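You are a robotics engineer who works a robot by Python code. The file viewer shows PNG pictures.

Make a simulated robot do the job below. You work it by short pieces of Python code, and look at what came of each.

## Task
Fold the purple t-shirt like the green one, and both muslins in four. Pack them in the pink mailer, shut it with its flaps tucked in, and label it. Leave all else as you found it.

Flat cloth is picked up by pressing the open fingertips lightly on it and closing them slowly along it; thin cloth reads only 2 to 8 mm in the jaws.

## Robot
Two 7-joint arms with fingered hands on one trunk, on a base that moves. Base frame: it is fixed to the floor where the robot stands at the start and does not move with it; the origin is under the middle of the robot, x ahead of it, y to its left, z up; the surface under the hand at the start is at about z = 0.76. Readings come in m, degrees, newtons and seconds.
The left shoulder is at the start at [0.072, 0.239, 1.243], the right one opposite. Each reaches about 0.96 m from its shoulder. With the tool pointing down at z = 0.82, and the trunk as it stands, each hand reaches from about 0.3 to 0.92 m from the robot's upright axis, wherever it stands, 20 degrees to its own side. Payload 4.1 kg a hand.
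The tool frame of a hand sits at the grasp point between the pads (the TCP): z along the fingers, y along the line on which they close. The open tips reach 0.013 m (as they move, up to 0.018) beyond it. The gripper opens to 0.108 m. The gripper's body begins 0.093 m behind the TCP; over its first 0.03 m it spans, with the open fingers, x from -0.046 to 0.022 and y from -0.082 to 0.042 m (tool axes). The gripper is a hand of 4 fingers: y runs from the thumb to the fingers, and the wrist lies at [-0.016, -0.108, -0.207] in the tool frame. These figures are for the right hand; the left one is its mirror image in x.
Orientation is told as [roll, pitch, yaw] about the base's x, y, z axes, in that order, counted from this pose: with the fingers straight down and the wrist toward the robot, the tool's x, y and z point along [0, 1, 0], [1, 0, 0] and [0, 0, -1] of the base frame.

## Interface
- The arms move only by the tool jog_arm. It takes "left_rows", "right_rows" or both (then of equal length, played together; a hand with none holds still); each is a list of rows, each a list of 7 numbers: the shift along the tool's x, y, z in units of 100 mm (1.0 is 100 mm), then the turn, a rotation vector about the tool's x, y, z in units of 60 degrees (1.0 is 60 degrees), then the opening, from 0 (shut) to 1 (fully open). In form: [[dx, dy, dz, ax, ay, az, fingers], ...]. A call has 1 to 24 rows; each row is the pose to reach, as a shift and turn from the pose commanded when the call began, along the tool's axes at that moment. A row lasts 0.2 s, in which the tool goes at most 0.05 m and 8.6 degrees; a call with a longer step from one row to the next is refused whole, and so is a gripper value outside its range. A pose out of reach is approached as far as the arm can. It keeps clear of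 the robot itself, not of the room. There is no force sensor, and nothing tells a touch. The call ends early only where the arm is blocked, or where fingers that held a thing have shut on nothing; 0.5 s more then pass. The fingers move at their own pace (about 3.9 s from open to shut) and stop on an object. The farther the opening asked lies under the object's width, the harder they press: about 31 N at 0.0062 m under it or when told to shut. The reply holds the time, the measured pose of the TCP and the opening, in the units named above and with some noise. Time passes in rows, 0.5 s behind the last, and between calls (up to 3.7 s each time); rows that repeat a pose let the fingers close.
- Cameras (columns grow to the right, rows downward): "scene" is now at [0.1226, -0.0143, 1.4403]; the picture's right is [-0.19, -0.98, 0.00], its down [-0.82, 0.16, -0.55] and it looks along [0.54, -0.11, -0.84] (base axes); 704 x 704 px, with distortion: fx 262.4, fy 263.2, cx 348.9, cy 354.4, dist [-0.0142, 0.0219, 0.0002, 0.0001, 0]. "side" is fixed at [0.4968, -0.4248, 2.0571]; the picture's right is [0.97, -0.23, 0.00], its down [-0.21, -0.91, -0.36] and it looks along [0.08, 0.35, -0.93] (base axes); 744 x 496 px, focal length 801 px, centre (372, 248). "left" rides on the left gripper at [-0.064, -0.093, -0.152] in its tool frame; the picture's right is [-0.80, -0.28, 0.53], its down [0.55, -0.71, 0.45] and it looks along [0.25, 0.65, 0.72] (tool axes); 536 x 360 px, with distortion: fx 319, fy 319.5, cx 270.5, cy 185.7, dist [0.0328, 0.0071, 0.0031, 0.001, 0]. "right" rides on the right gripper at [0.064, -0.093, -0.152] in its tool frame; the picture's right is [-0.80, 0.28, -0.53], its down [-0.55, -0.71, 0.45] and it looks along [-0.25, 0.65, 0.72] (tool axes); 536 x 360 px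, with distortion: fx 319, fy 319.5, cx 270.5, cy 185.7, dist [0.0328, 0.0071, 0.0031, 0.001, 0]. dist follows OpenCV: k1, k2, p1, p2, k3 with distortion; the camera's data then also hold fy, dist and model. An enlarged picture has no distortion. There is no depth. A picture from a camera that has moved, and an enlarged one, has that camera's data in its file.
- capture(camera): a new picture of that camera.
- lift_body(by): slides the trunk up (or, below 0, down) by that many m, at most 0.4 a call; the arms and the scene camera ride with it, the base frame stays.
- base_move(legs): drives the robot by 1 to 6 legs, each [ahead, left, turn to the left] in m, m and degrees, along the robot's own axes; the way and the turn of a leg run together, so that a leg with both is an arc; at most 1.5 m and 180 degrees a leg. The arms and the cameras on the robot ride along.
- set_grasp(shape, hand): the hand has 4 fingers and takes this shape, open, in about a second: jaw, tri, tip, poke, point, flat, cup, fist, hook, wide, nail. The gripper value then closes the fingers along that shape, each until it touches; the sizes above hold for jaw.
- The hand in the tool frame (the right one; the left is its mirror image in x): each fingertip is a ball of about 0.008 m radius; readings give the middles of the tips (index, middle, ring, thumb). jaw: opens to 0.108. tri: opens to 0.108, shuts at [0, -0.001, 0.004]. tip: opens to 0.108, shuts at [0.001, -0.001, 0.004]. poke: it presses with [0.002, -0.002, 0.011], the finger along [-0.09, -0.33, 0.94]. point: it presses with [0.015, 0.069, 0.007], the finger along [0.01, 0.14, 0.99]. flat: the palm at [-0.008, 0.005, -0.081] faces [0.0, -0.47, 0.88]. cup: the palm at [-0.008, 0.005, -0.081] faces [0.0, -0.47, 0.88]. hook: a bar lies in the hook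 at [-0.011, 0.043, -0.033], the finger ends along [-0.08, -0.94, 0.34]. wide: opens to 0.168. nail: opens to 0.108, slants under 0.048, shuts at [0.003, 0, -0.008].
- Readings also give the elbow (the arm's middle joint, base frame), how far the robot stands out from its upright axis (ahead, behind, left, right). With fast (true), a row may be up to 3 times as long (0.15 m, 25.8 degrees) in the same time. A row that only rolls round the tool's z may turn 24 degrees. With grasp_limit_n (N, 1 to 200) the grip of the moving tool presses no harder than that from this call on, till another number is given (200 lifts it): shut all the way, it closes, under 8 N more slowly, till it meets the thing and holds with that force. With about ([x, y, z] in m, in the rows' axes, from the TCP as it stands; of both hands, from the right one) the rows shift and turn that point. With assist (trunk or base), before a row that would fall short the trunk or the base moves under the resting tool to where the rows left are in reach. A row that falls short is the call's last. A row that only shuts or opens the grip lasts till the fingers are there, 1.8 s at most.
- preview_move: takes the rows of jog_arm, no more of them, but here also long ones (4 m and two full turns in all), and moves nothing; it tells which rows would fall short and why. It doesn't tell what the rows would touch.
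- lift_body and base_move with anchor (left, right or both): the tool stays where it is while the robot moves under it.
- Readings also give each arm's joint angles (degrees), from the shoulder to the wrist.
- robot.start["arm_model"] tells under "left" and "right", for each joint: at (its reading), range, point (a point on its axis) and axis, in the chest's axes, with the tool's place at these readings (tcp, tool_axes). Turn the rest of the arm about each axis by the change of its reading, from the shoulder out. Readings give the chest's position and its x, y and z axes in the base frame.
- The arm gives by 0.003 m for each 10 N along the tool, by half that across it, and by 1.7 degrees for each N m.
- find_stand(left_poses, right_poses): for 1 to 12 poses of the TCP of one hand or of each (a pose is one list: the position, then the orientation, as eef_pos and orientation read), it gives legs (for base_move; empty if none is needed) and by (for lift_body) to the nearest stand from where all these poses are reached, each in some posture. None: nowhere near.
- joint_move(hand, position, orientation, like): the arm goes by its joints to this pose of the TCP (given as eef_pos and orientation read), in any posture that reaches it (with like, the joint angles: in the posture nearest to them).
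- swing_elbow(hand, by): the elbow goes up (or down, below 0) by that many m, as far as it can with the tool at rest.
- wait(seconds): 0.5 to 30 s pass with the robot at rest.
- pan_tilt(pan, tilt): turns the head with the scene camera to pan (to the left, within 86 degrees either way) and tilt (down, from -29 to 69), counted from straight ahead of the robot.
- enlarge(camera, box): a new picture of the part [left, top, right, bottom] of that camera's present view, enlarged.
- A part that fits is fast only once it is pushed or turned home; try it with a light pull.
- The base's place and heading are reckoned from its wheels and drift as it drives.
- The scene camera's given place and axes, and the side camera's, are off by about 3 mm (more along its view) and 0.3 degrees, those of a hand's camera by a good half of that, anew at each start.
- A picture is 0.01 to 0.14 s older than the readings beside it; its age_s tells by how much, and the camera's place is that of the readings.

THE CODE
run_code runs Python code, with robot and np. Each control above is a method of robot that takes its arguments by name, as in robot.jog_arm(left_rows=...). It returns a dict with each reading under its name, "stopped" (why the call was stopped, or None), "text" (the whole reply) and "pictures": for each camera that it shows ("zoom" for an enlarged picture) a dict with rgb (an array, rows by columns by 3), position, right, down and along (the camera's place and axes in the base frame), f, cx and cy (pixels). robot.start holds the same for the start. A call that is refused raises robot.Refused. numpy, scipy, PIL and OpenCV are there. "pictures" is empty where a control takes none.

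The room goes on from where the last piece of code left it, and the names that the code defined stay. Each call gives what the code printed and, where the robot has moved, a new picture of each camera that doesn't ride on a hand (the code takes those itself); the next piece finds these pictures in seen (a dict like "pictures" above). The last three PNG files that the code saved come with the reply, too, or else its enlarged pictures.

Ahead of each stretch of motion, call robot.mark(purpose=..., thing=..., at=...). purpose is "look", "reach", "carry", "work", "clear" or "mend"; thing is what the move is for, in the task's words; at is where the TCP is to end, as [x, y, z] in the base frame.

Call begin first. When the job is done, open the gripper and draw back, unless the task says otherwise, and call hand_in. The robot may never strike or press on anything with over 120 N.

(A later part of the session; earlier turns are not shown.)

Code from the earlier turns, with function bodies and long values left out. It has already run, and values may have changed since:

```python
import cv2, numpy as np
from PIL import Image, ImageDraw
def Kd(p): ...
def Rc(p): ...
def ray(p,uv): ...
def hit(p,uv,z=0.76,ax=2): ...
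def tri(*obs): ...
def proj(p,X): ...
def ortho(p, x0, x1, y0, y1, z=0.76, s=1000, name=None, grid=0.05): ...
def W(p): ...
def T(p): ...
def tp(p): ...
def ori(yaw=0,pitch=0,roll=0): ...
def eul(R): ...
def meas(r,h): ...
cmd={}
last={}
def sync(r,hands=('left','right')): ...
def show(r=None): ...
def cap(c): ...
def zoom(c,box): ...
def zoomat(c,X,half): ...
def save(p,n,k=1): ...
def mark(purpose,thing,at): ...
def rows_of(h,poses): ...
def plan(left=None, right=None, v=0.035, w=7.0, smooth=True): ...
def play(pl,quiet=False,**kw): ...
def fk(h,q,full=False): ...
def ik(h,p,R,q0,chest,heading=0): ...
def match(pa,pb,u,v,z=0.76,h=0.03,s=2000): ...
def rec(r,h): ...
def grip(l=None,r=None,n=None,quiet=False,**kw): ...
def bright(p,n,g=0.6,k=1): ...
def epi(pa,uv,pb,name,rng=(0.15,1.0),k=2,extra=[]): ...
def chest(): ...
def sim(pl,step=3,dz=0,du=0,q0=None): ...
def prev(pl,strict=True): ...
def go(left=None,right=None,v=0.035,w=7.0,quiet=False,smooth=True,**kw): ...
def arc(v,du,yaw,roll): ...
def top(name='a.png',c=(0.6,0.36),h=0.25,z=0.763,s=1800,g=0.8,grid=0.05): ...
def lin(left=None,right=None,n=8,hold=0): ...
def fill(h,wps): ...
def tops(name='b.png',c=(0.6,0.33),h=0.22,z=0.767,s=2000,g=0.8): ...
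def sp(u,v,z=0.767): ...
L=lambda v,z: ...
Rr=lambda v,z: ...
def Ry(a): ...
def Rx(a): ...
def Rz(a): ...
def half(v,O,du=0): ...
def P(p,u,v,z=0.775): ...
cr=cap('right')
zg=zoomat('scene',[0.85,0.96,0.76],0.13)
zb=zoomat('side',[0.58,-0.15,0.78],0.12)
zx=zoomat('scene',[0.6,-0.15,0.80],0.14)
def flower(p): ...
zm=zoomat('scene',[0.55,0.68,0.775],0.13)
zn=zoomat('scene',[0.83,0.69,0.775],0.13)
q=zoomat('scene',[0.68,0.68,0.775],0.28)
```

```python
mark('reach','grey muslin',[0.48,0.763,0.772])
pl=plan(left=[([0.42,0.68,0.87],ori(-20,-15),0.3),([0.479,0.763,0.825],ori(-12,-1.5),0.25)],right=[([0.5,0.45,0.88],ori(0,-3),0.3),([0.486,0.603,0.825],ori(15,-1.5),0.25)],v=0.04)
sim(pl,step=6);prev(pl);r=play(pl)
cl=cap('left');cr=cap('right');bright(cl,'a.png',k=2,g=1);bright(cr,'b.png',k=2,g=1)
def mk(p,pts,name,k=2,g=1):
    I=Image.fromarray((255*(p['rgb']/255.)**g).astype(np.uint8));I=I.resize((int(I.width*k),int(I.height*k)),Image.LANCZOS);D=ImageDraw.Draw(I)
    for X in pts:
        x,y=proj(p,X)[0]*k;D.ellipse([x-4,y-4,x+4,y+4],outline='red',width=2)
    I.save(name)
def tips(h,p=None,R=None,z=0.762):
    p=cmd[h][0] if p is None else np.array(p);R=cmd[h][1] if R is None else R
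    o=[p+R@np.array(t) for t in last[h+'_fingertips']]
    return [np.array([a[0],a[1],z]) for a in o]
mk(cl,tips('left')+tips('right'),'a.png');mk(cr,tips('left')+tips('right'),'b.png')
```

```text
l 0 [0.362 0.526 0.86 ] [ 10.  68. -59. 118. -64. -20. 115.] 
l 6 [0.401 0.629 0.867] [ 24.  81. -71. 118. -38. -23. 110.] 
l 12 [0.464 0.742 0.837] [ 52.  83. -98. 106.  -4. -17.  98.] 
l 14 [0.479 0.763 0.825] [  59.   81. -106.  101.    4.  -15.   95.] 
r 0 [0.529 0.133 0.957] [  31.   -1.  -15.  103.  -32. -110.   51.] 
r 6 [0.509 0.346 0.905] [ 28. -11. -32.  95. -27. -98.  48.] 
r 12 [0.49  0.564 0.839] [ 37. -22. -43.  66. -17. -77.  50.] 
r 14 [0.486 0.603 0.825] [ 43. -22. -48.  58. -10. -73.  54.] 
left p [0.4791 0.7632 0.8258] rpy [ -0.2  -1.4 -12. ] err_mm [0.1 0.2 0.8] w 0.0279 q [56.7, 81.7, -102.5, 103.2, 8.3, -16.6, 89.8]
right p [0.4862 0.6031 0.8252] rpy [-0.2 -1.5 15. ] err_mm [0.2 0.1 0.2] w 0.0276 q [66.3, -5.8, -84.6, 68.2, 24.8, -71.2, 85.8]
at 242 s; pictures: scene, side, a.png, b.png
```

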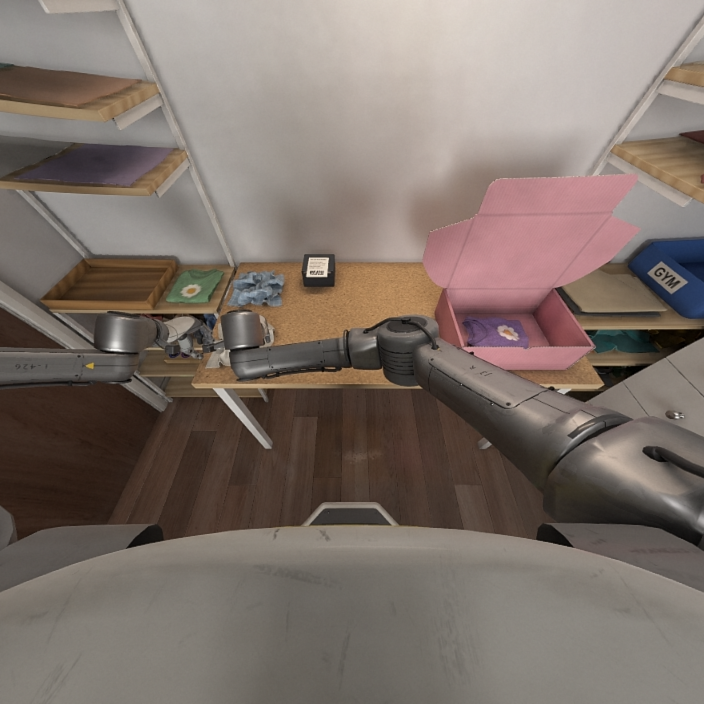

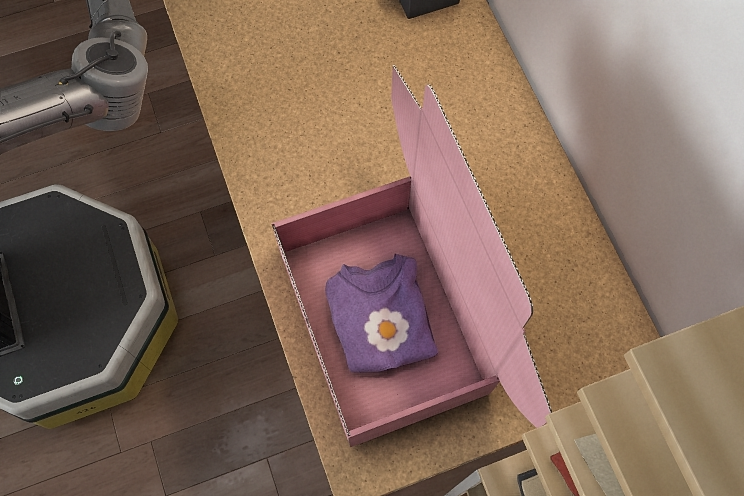

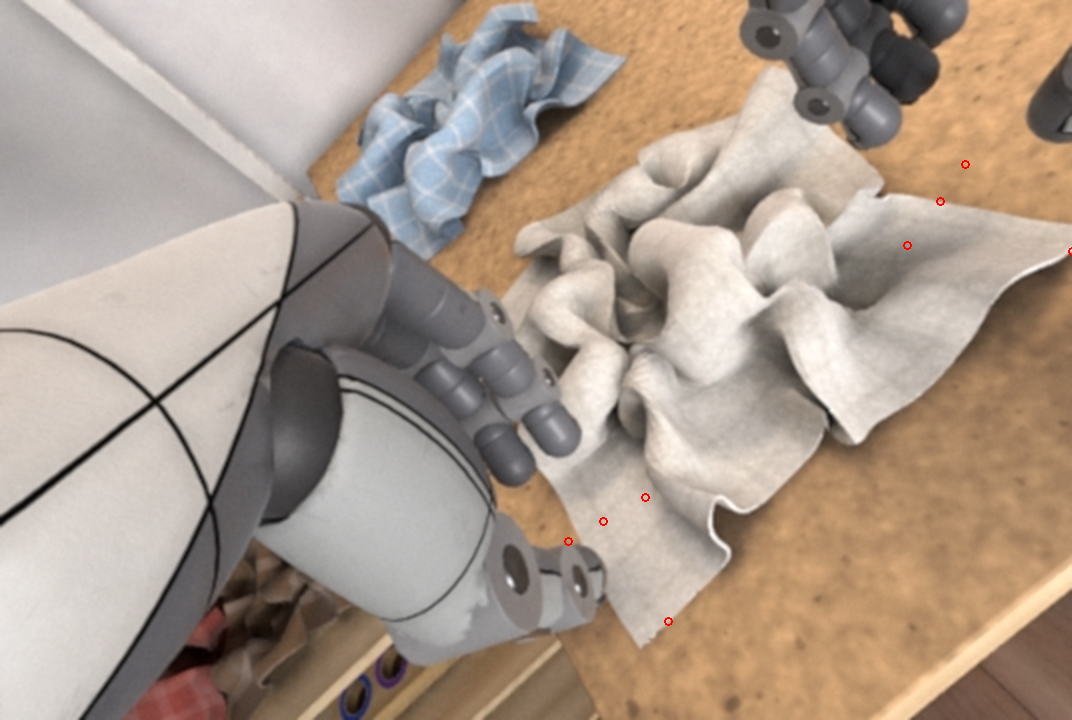

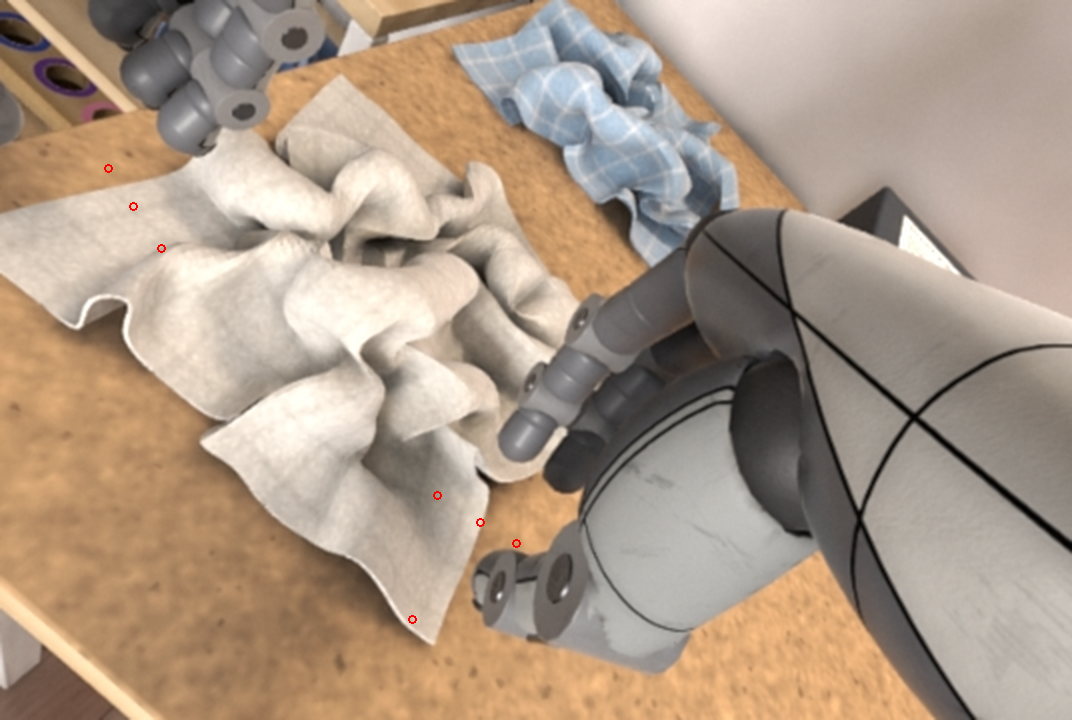

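```python
print('NL',hit(cl,(320,323.5),0.762),hit(cl,(365,280),0.762),hit(cl,(280,250),0.762))
print('NR',[hit(cr,(216,322.5),z) for z in(0.762,0.77)],tri((cr,(180,282)),(cl,(1005/2,287/2))),tri((cr,(244,243)),(cl,(890/2,193/2))))
print(tips('left'),tips('right'))
```

```text
NL [0.458  0.7821 0.762 ] [0.4603 0.7399 0.762 ] [0.5238 0.7783 0.762 ]
NR [array([0.4637, 0.5865, 0.762 ]), array([0.4604, 0.5885, 0.77  ])] (array([0.4613, 0.6239, 0.7778]), np.float64(0.001591407172952732)) (array([0.5223, 0.606 , 0.7667]), np.float64(0.0012646745688951726))
[array([0.4985, 0.7497, 0.762 ]), array([0.5028, 0.7682, 0.762 ]), array([0.5068, 0.7845, 0.762 ]), array([0.4582, 0.769 , 0.762 ])] [array([0.5049, 0.6181, 0.762 ]), array([0.5097, 0.5985, 0.762 ]), array([0.5144, 0.5822, 0.762 ]), array([0.4653, 0.5968, 0.762 ])]
at 242 s; pictures: none, as the robot has not moved
```

```python
r=go(left=[([0.485,0.761,0.79]),([0.485,0.761,0.771])],right=[([0.488,0.61,0.79]),([0.488,0.61,0.771])],v=[0.02,0.01])
mark('work','grey muslin',[0.49,0.61,0.85])
r=play(lin(left=([0.49,0.76,0.7715],None,0),right=([0.493,0.611,0.7715],None,0),n=8,hold=2),grasp_limit_n=20);rec(r,'left');rec(r,'right')
r=go(left=[([0.49,0.77,0.84])],right=[([0.49,0.585,0.84])],v=0.025)
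cl=cap('left');cr=cap('right');bright(cl,'a.png',k=1.5,g=1);bright(cr,'b.png',k=1.5,g=1)
```

```text
left p [0.4842 0.7608 0.7736] rpy [  0.   -1.4 -12. ] err_mm [-0.8 -0.2  2.6] w 0.0279 q [48.4, 75.6, -96.5, 95.2, 3.4, -15.3, 91.6]
right p [0.4878 0.6098 0.7744] rpy [-0.1 -1.4 15. ] err_mm [-0.2 -0.2  3.4] w 0.0282 q [70.0, -9.1, -97.6, 59.0, 31.3, -60.5, 93.9]
PROBLEM stopped in row 10 (right hand): the held thing left the tool; the commanded pose is now the measured one
time_s: 248.7
left_eef_pos: [0.3908, 0.8149, 0.7736]
left_orientation: [-0.1, -1.4, -4.8]
left_width: 0.0
left_shape: jaw
left_fingertips: [[-0.0098, 0.0032, 0.0034], [0.0089, -0.0009, 0.0034], [0.0285, 0.001, 0.0004], [-0.003, -0.0033, 0.004]]
left_joint angles: [49.1, 75.3, -96.8, 95.0, 4.1, -15.3, 91.4]
left_elbow: [0.026, 0.917, 1.195]
right_eef_pos: [0.4139, 0.6684, 0.7748]
right_orientation: [-0.1, -1.5, 22.2]
right_width: 0.0
right_shape: jaw
right_fingertips: [[0.0051, 0.0046, 0.0043], [-0.0102, -0.0019, 0.0035], [-0.0263, 0.0, -0.0004], [0.0019, -0.0039, 0.0038]]
right_joint angles: [70.2, -9.4, -97.3, 57.8, 31.5, -59.9, 93.2]
right_elbow: [0.258, 0.288, 1.088]
left joints allow a turn about the tool's z of: [330.0, -50.0]
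right joints allow a turn about the tool's z of: [10.0, -50.0]
trunk travel left (down, up): [-0.75, 0.19]
robot x, y, heading: [-0.1457, 0.3068, 8.1]
stands out: [0.65, 0.29, 0.66, 0.32]
chest position: [-0.1427, 0.3136, 1.2426]
chest axes: [[0.99, 0.1413, -0.0037], [-0.1413, 0.99, -0.0028], [0.0033, 0.0033, 1.0]]
head pan, tilt: [-0.1, 54.0]
stopped in row 10 (right hand): the held thing left the tool; the commanded pose is now the measured one
left p [0.4899 0.7595 0.7736] rpy [ -0.1  -1.4 -12. ] err_mm [-0.1 -0.5  2.1] w 0.0 q [49.1, 75.3, -96.8, 95.0, 4.1, -15.3, 91.4]
right p [0.4944 0.6113 0.7748] rpy [-0.1 -1.5 15. ] err_mm [1.4 0.3 3.3] w 0.0 q [70.2, -9.4, -97.3, 57.8, 31.5, -59.9, 93.2]
STOPPED stopped in row 10 (right hand): the held thing left the tool; the commanded pose is now the measured one
Traceback (most recent call last):
  File "code80", line 3, in <module>
    r=play(lin(left=([0.49,0.76,0.7715],None,0),right=([0.493,0.611,0.7715],None,0),n=8,hold=2),grasp_limit_n=20);rec(r,'left');rec(r,'right')
RuntimeError: stopped
at 249 s; pictures: scene, side
```

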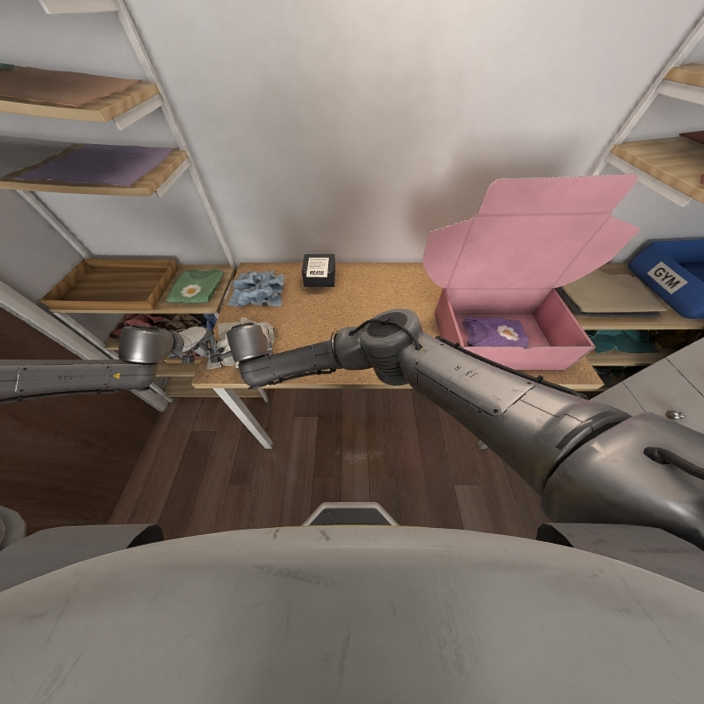

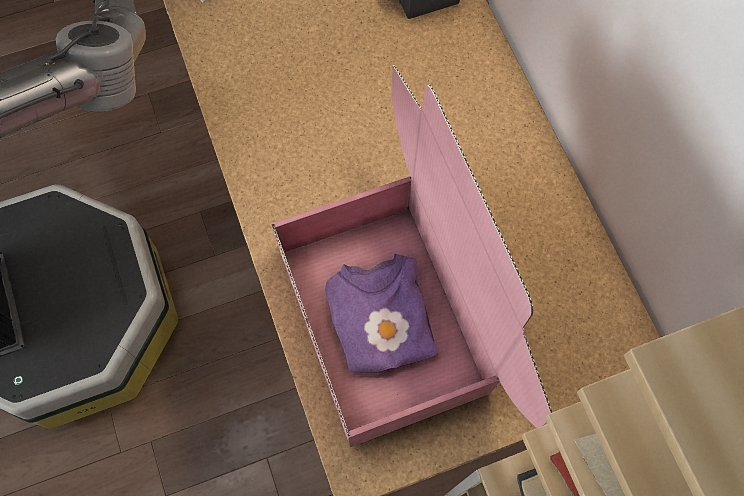

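```python
cl=cap('left');cr=cap('right');bright(cl,'a.png',k=2,g=1);bright(cr,'b.png',k=2,g=1)
```

```text
at 251 s; pictures: a.png, b.png
```

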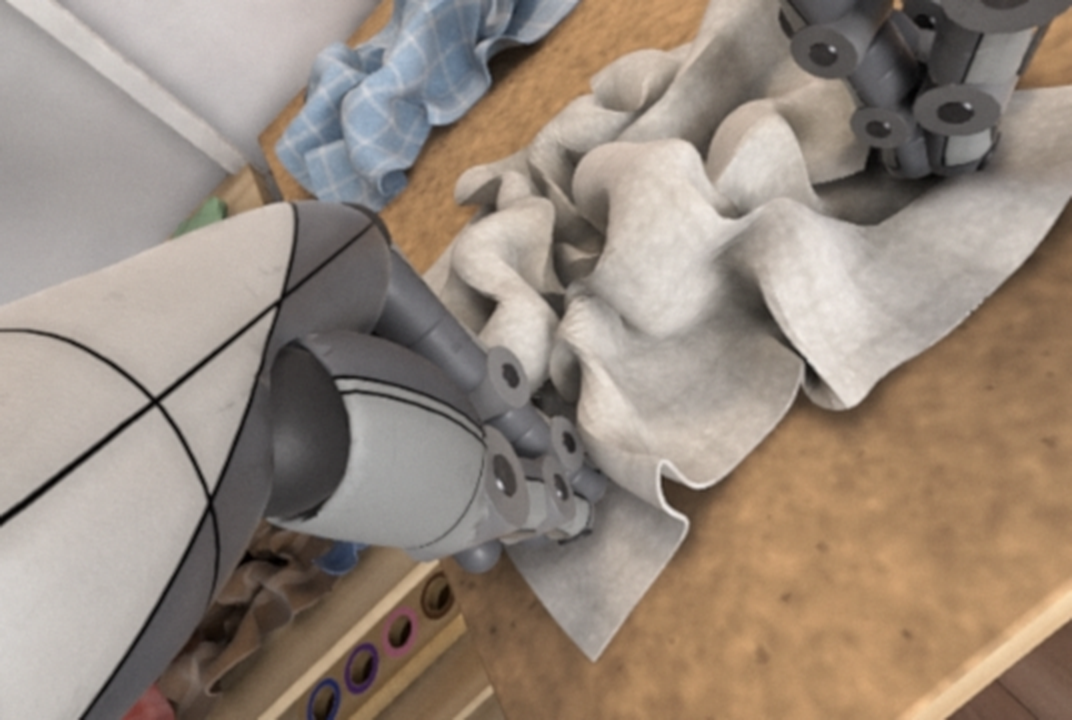

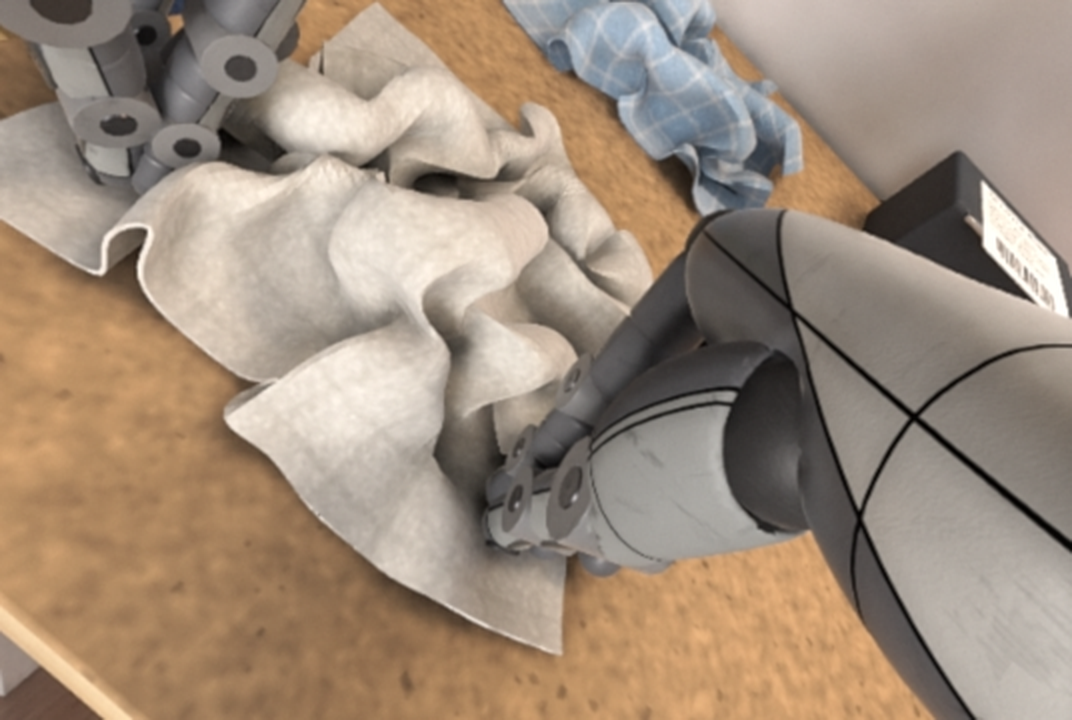

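```python
print('NL',hit(cl,(595/2,660/2),0.762),'NR',hit(cr,(561/2,654/2),0.762))
a=zoom('left',[220,200,360,294]);b=zoom('right',[200,215,340,309])
Image.fromarray(np.hstack([a['rgb'],b['rgb']])).resize((1500,504)).save('a.png')
```

```text
NL [0.4527 0.7757 0.762 ] NR [0.4742 0.5755 0.762 ]
at 253 s; pictures: a.png
```

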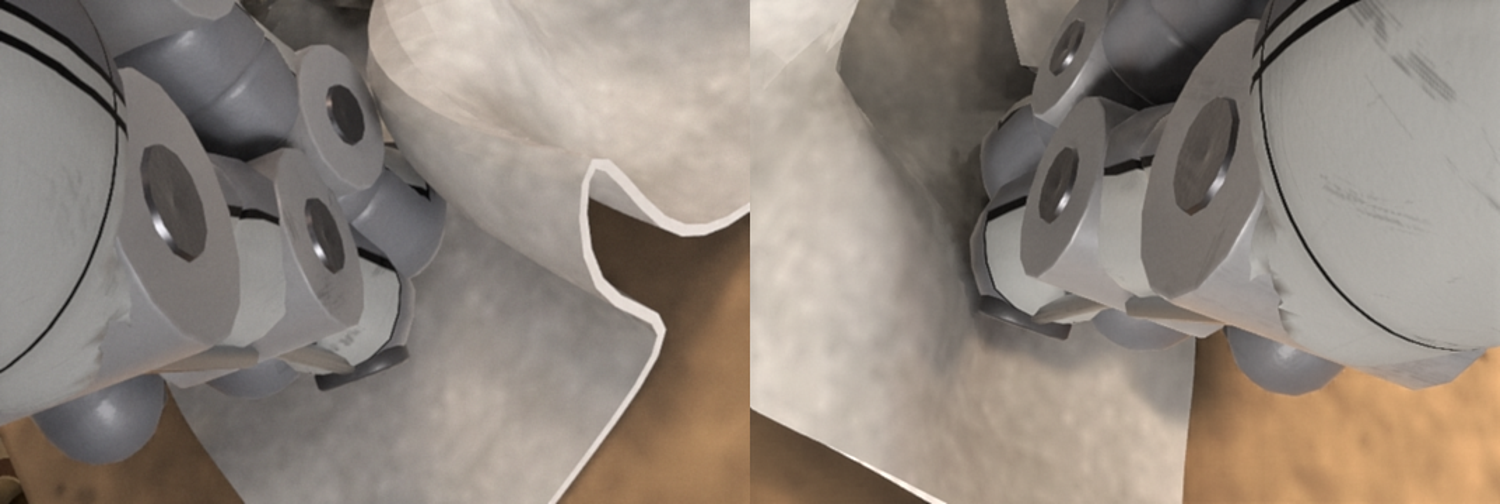

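```python
mark('mend','grey muslin',[0.492,0.75,0.771])
cmd['left'][2]=cmd['right'][2]=0.0
r=go(left=[([0.49,0.759,0.785],None,0.1),([0.492,0.751,0.805],ori(-20,-1),0.5),([0.492,0.751,0.79],None,0.5),([0.492,0.751,0.7705])],
     right=[([0.494,0.611,0.785],None,0.1),([0.508,0.609,0.805],ori(32,-1),0.44),([0.508,0.609,0.79],None,0.44),([0.508,0.609,0.7705])],v=[0.01,0.004,0.01,0.008]);rec(r,'left');rec(r,'right')
cl=cap('left');cr=cap('right');Image.fromarray(np.hstack([cl['rgb'],cr['rgb']])).resize((1608,540)).save('a.png')
r=play(lin(left=([0.492,0.751,0.7705],None,0.25),right=([0.508,0.609,0.7705],None,0.22),n=8,hold=1),grasp_limit_n=200);rec(r,'left');rec(r,'right')
cl=cap('left');cr=cap('right');Image.fromarray(np.hstack([cl['rgb'],cr['rgb']])).resize((1608,540)).save('b.png')
```

```text
left p [0.4924 0.7504 0.7735] rpy [  0.   -1.5 -20.1] err_mm [ 0.4 -0.6  3. ] w 0.0537 q [50.6, 74.4, -98.4, 92.4, 5.0, -8.5, 85.0]
right p [0.5077 0.6088 0.7743] rpy [-0.1 -0.7 31.8] err_mm [-0.3 -0.2  3.8] w 0.0468 q [71.6, -5.7, -98.6, 58.1, 36.0, -46.1, 77.4]
0.0537 [[-0.0076, 0.0333, 0.0044], [0.0107, 0.0339, 0.004], [0.0276, 0.0359, -0.0002], [0.0032, -0.035, 0.003]]
0.0468 [[0.0081, 0.0313, 0.0047], [-0.01, 0.0311, 0.0042], [-0.0273, 0.0318, -0.0001], [-0.0027, -0.031, 0.0033]]
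left p [0.4922 0.751  0.7713] rpy [ -0.1  -1.3 -20. ] err_mm [0.2 0.  0.8] w 0.0138 q [50.5, 74.4, -98.3, 92.4, 5.0, -8.6, 85.0]
right p [0.5084 0.6089 0.7721] rpy [-0.1 -1.2 31.8] err_mm [ 0.4 -0.1  1.6] w 0.0183 q [71.2, -5.6, -98.7, 58.3, 34.8, -46.0, 78.2]
0.0138 [[-0.0078, 0.0121, 0.0029], [0.0102, 0.013, 0.0024], [0.027, 0.0126, 0.0009], [-0.0019, -0.006, 0.0009]]
0.0183 [[0.0081, 0.0135, 0.0029], [-0.0103, 0.0156, 0.003], [-0.0273, 0.0142, -0.0005], [0.0017, -0.006, -0.0001]]
at 262 s; pictures: scene, side, a.png, b.png
```

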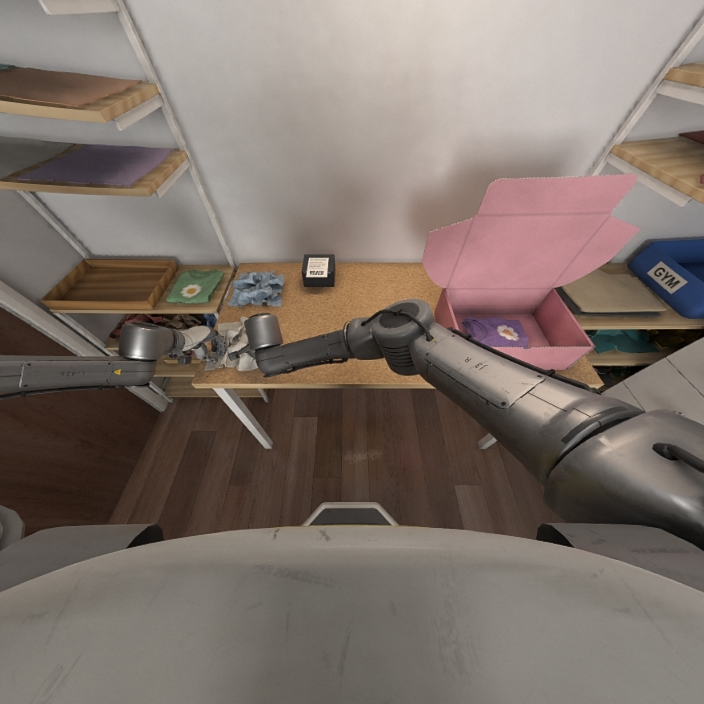

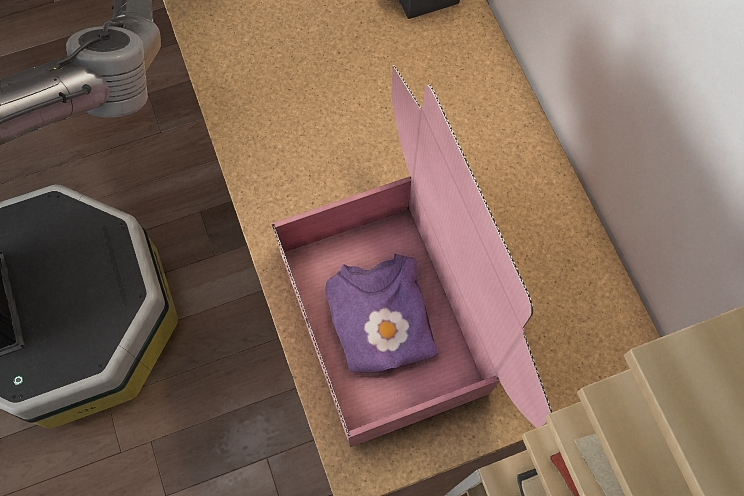

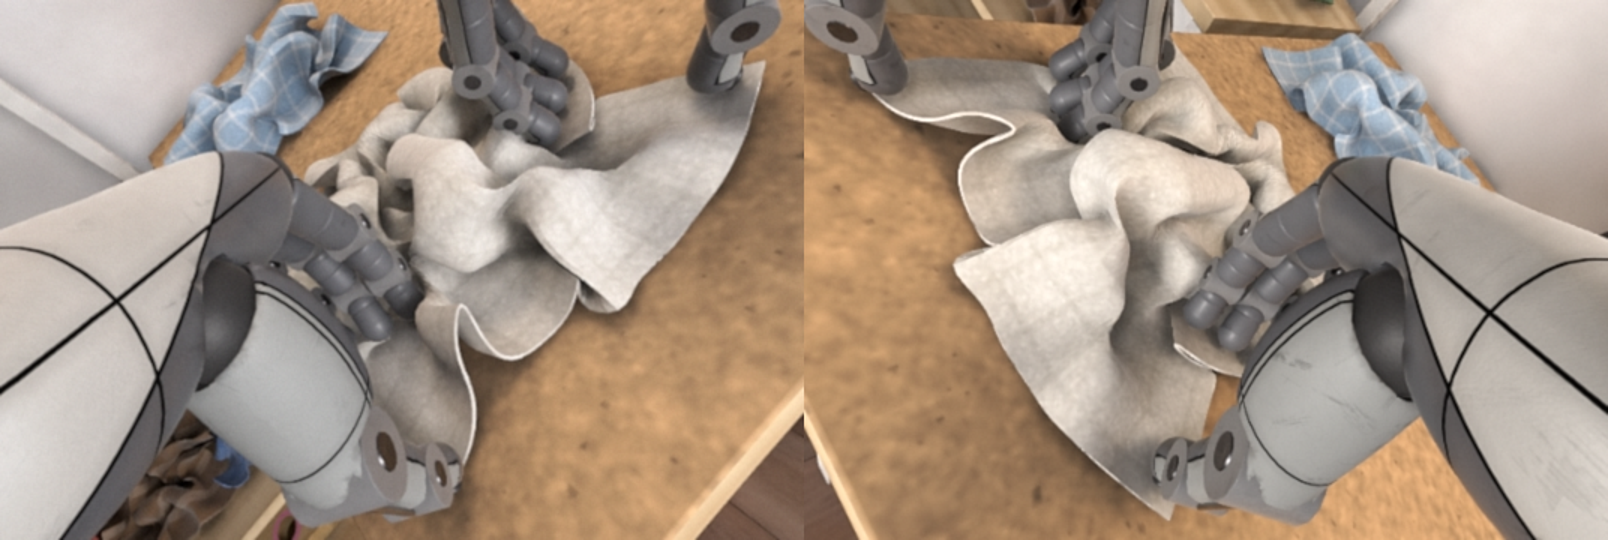

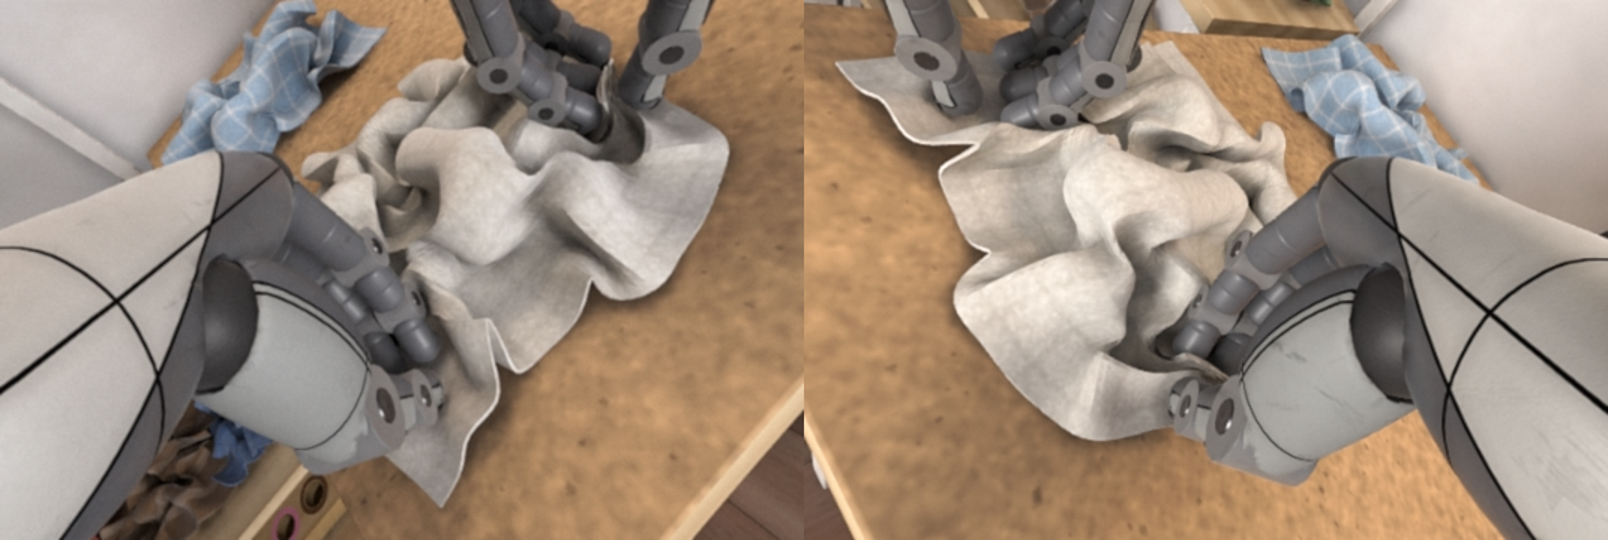

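```python
r=go(right=[([0.508,0.609,0.776],None,0.35),([0.508,0.605,0.825],ori(20,-1),0.3)],v=[0.002,0.02])
cl=cap('left');cr=cap('right');bright(cl,'a.png',k=2,g=1);bright(cr,'b.png',k=2,g=1)
```

```text
PROBLEM stopped in row 4 (left hand): the held thing left the tool; the commanded pose is now the measured one
time_s: 264.7
left_eef_pos: [0.394, 0.8064, 0.7737]
left_orientation: [0.0, -0.9, -12.8]
left_width: 0.0279
left_shape: jaw
left_fingertips: [[-0.0084, 0.0217, 0.0046], [0.0102, 0.0207, 0.0042], [0.0271, 0.0215, 0.0011], [0.0009, -0.0233, 0.0032]]
left_joint angles: [51.8, 74.6, -99.8, 93.0, 5.7, -8.9, 85.0]
left_elbow: [0.036, 0.914, 1.2]
right_eef_pos: [0.428, 0.6676, 0.7751]
right_orientation: [-0.1, -0.9, 39.0]
right_width: 0.042
right_shape: jaw
right_fingertips: [[0.0101, 0.0266, 0.0038], [-0.009, 0.0257, 0.0044], [-0.0267, 0.0271, 0.0001], [-0.0037, -0.0334, 0.0033]]
right_joint angles: [71.6, -5.3, -98.4, 59.0, 35.3, -46.5, 77.9]
right_elbow: [0.277, 0.268, 1.098]
right joints allow a turn about the tool's z of: [30.0, -30.0]
trunk travel left (down, up): [-0.749, 0.191]
robot x, y, heading: [-0.1457, 0.3068, 8.1]
stands out: [0.69, 0.29, 0.65, 0.32]
chest position: [-0.1426, 0.3135, 1.2424]
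chest axes: [[0.99, 0.1413, -0.0038], [-0.1413, 0.99, -0.0026], [0.0034, 0.0031, 1.0]]
head pan, tilt: [0.0, 54.0]
stopped in row 4 (left hand): the held thing left the tool; the commanded pose is now the measured one
left p [0.492  0.7507 0.7737] rpy [  0.   -0.9 -20. ] err_mm [-0.  -0.3  3.2] w 0.0279 q [51.8, 74.6, -99.8, 93.0, 5.7, -8.9, 85.0]
right p [0.5083 0.6087 0.7751] rpy [-0.1 -0.9 31.8] err_mm [  0.3   3.7 -49.9] w 0.042 q [71.6, -5.3, -98.4, 59.0, 35.3, -46.5, 77.9]
STOPPED stopped in row 4 (left hand): the held thing left the tool; the commanded pose is now the measured one
Traceback (most recent call last):
  File "code84", line 1, in <module>
    r=go(right=[([0.508,0.609,0.776],None,0.35),([0.508,0.605,0.825],ori(20,-1),0.3)],v=[0.002,0.02])
  File "code30", line 11, in go
    pl=plan(left,right,v,w,smooth);prev(pl);return play(pl,quiet,**kw)
                                                   ~~~~^^^^^^^^^^^^^^^
RuntimeError: stopped
at 265 s; pictures: scene, side
```

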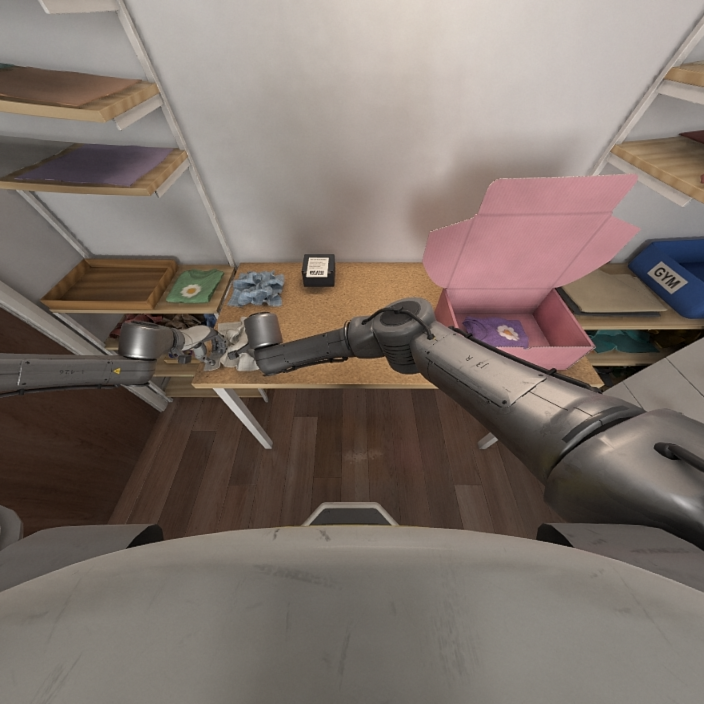

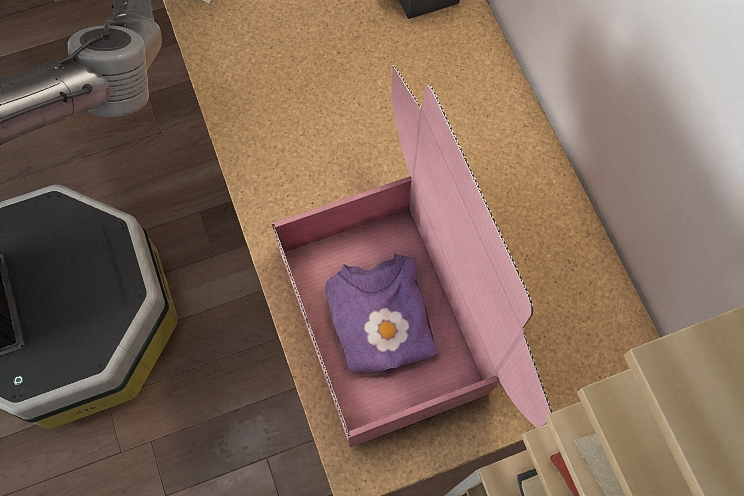

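```python
sync(last);cmd['right'][2]=0.38;cmd['left'][2]=0.25
r=go(right=[([0.505,0.605,0.825],ori(20,-1),0.3)],left=[([0.492,0.751,0.82],ori(-15,-1),0.25)],v=0.02)
cl=cap('left');cr=cap('right');bright(cl,'a.png',k=2,g=1);bright(cr,'b.png',k=2,g=1)
```

```text
left p [0.4924 0.7517 0.8198] rpy [ -0.2  -1.1 -15.2] err_mm [ 0.4  0.7 -0.2] w 0.0261 q [58.8, 79.1, -104.4, 100.6, 10.5, -14.3, 86.7]
right p [0.5053 0.6048 0.8252] rpy [ 0. -1. 20.] err_mm [ 0.3 -0.2  0.2] w 0.0315 q [75.7, -3.6, -95.4, 67.0, 36.0, -59.9, 89.2]
at 267 s; pictures: scene, side, a.png, b.png
```

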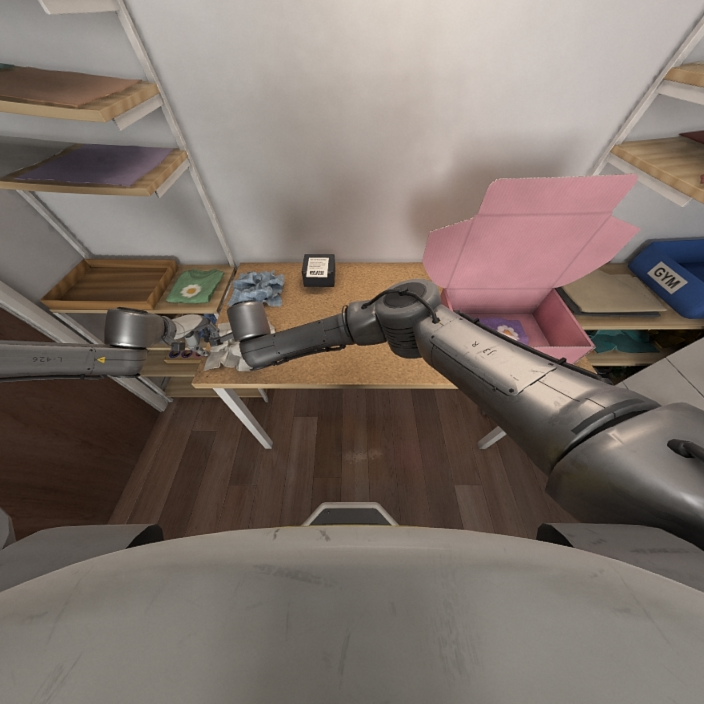

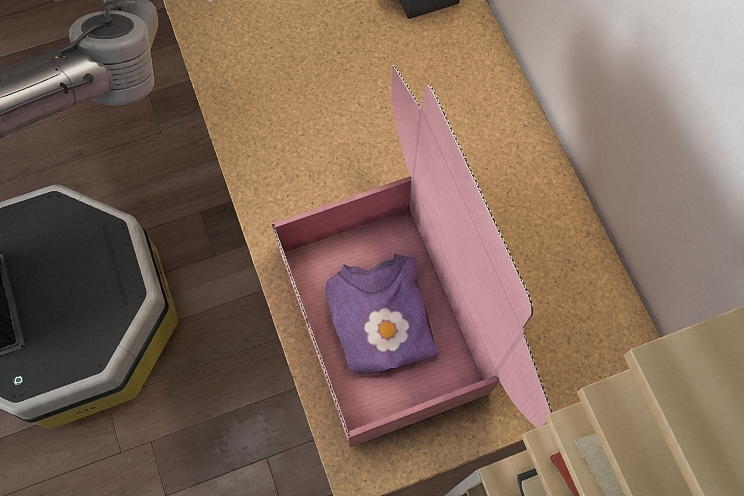

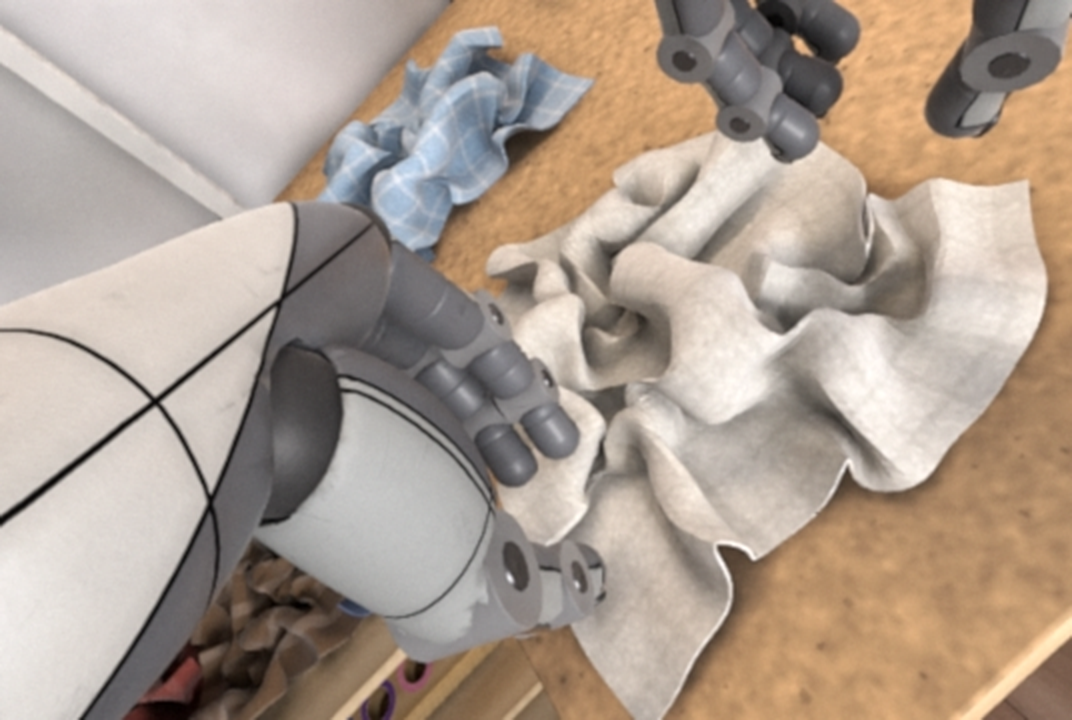

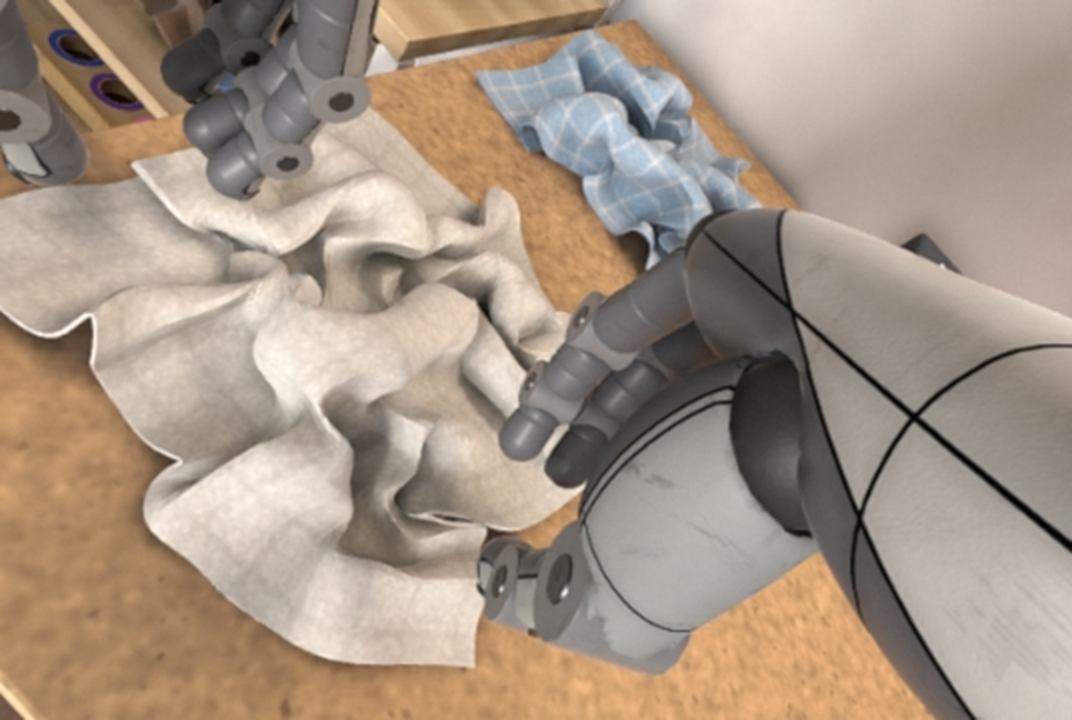

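```python
print('NR',tri((cr,(473/2,667/2)),(cl,(1028/2,181/2))),'edge pts',tri((cr,(330/2,660/2)),(cl,(1045/2,280/2))),tri((cr,(478/2,578/2)),(cl,(935/2,179/2))))
print('NL',hit(cl,(650/2,730/2),0.762),hit(cl,(575/2,630/2),0.762),hit(cl,(728/2,615/2),0.764),tri((cl,(720/2,543/2)),(cr,(92/2,316/2))))
print('table edge',hit(cl,(960/2,718/2),0.761),hit(cl,(1070/2,615/2),0.761),hit(cr,(2/2,680/2),0.761))
```

```text
NR (array([0.4934, 0.5696, 0.7575]), np.float64(0.0017753177745311046)) edge pts (array([0.4563, 0.6098, 0.7777]), np.float64(0.0033989089449894283)) (array([0.5053, 0.5927, 0.7783]), np.float64(0.001846425246183988))
NL [0.4499 0.7825 0.762 ] [0.4897 0.7861 0.762 ] [0.4573 0.7411 0.764 ] (array([0.4636, 0.7261, 0.7869]), np.float64(0.001187394650321213))
table edge [0.4044 0.7139 0.761 ] [0.4051 0.6774 0.761 ] [0.4026 0.6607 0.761 ]
at 267 s; pictures: none, as the robot has not moved
```

```python
def fp(h,u,v,yaw,z,g=0.06,pit=6):
    R=ori(yaw,pit);off=R@np.array([0,0.008+g*0.054,0.004]);return ([u-off[0],v-off[1],z],R,g)
mark('work','grey muslin',[0.402,0.46,0.772])
zl=0.7715
r=go(left=[fp('l',0.488,0.764,-10,0.80),fp('l',0.488,0.764,-10,0.785),fp('l',0.488,0.764,-10,zl),fp('l',0.484,0.76,-10,zl),fp('l',0.411,0.68,-10,zl),fp('l',0.411,0.68,-10,zl+0.004),fp('l',0.40,0.68,-10,0.82)],
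     right=[fp('r',0.50,0.619,42,0.81),fp('r',0.50,0.619,42,0.79),fp('r',0.50,0.619,42,zl+0.001),fp('r',0.496,0.612,40,zl+0.001),fp('r',0.413,0.48,5,zl+0.001),fp('r',0.413,0.48,5,zl+0.005),fp('r',0.40,0.48,5,0.82)],v=[0.012,0.012,0.008,0.006,0.018,0.005,0.02],w=5)
cl=cap('left');cr=cap('right');bright(cl,'b.png',k=1.5,g=1);bright(cr,'c.png',k=1.5,g=1)
za=top(z=0.765,c=(0.5,0.6),h=0.2,s=2200,g=1)
```

```text
left p [0.3902 0.6822 0.8196] rpy [ 0.   5.8 -9.9] err_mm [ 0.8  0.3 -0.4] w 0.006 q [59.2, 81.7, -108.1, 122.7, 10.9, -36.2, 91.8]
right p [0.389  0.4783 0.8201] rpy [-0.   5.7  5.2] err_mm [-0.3 -0.7  0.1] w 0.0057 q [67.5, 11.9, -94.2, 103.6, 31.8, -86.7, 109.7]
at 272 s; pictures: scene, side, b.png, c.png, a.png
```

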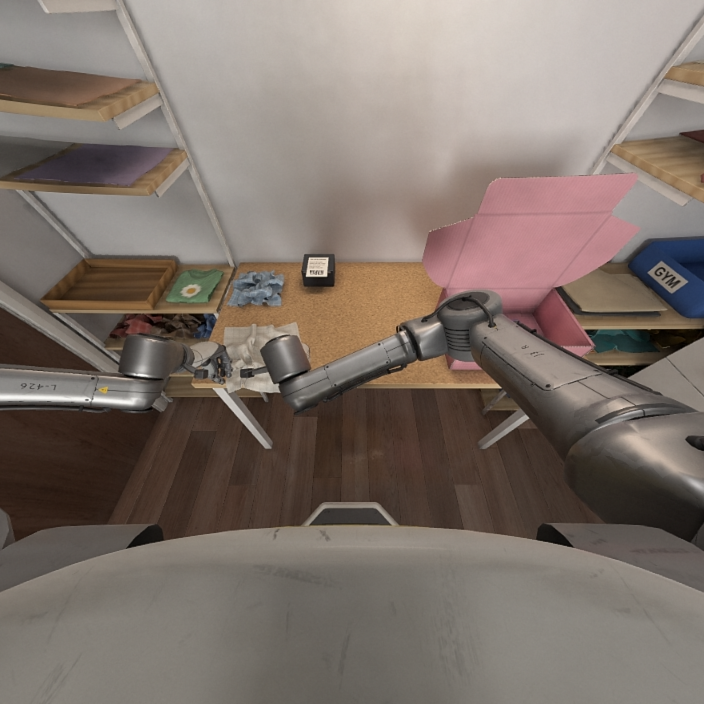

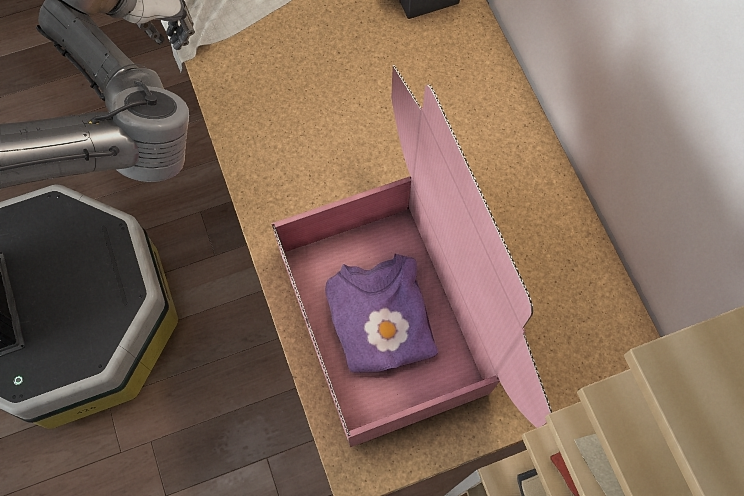

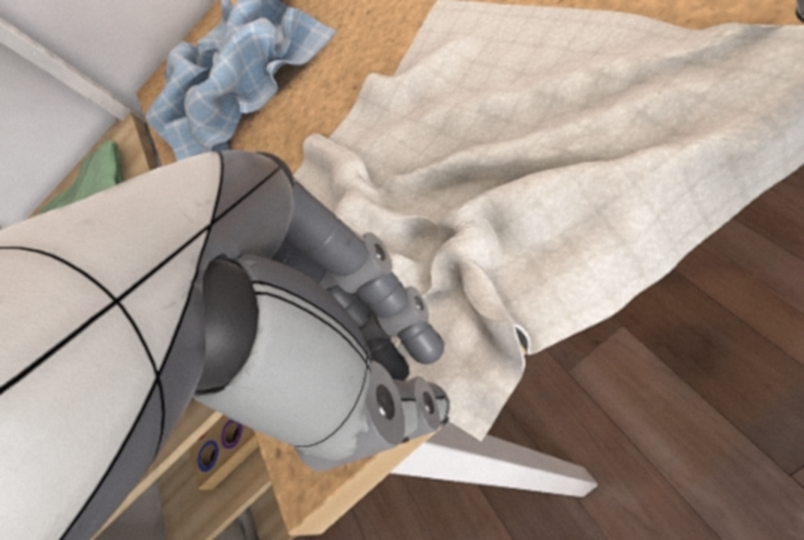

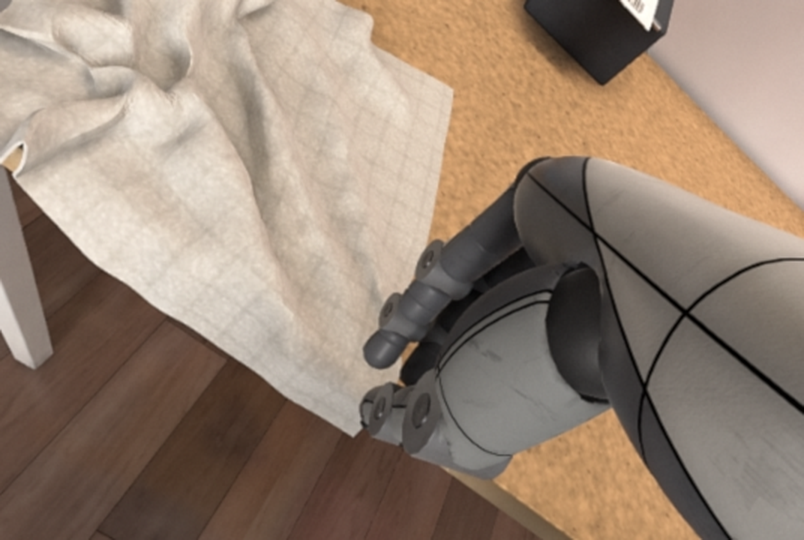

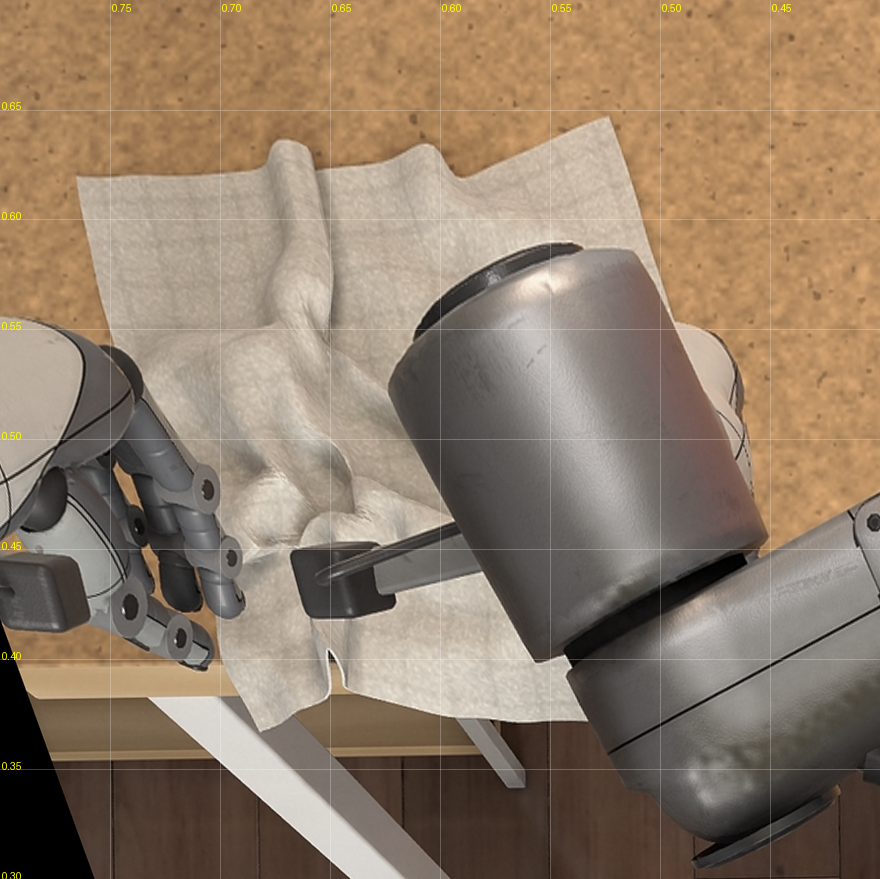

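```python
show()
ps=cap('scene'); pl_=cap('left'); pr_=cap('right')
top('t1.png',c=(0.55,0.6),h=0.28,z=0.761,s=1500)
bright(pl_,'l.png',0.7,1.5); bright(pr_,'r.png',0.7,1.5)
import inspect
```

```text
left p [0.3902 0.6822 0.8196] rpy [ 0.   5.8 -9.9] err_mm [ 0.8  0.3 -0.4] w 0.006 q [59.2, 81.7, -108.1, 122.7, 10.9, -36.2, 91.8]
right p [0.389  0.4783 0.8201] rpy [-0.   5.7  5.2] err_mm [-0.3 -0.7  0.1] w 0.0057 q [67.5, 11.9, -94.2, 103.6, 31.8, -86.7, 109.7]
at 272 s; pictures: t1.png, l.png, r.png
```

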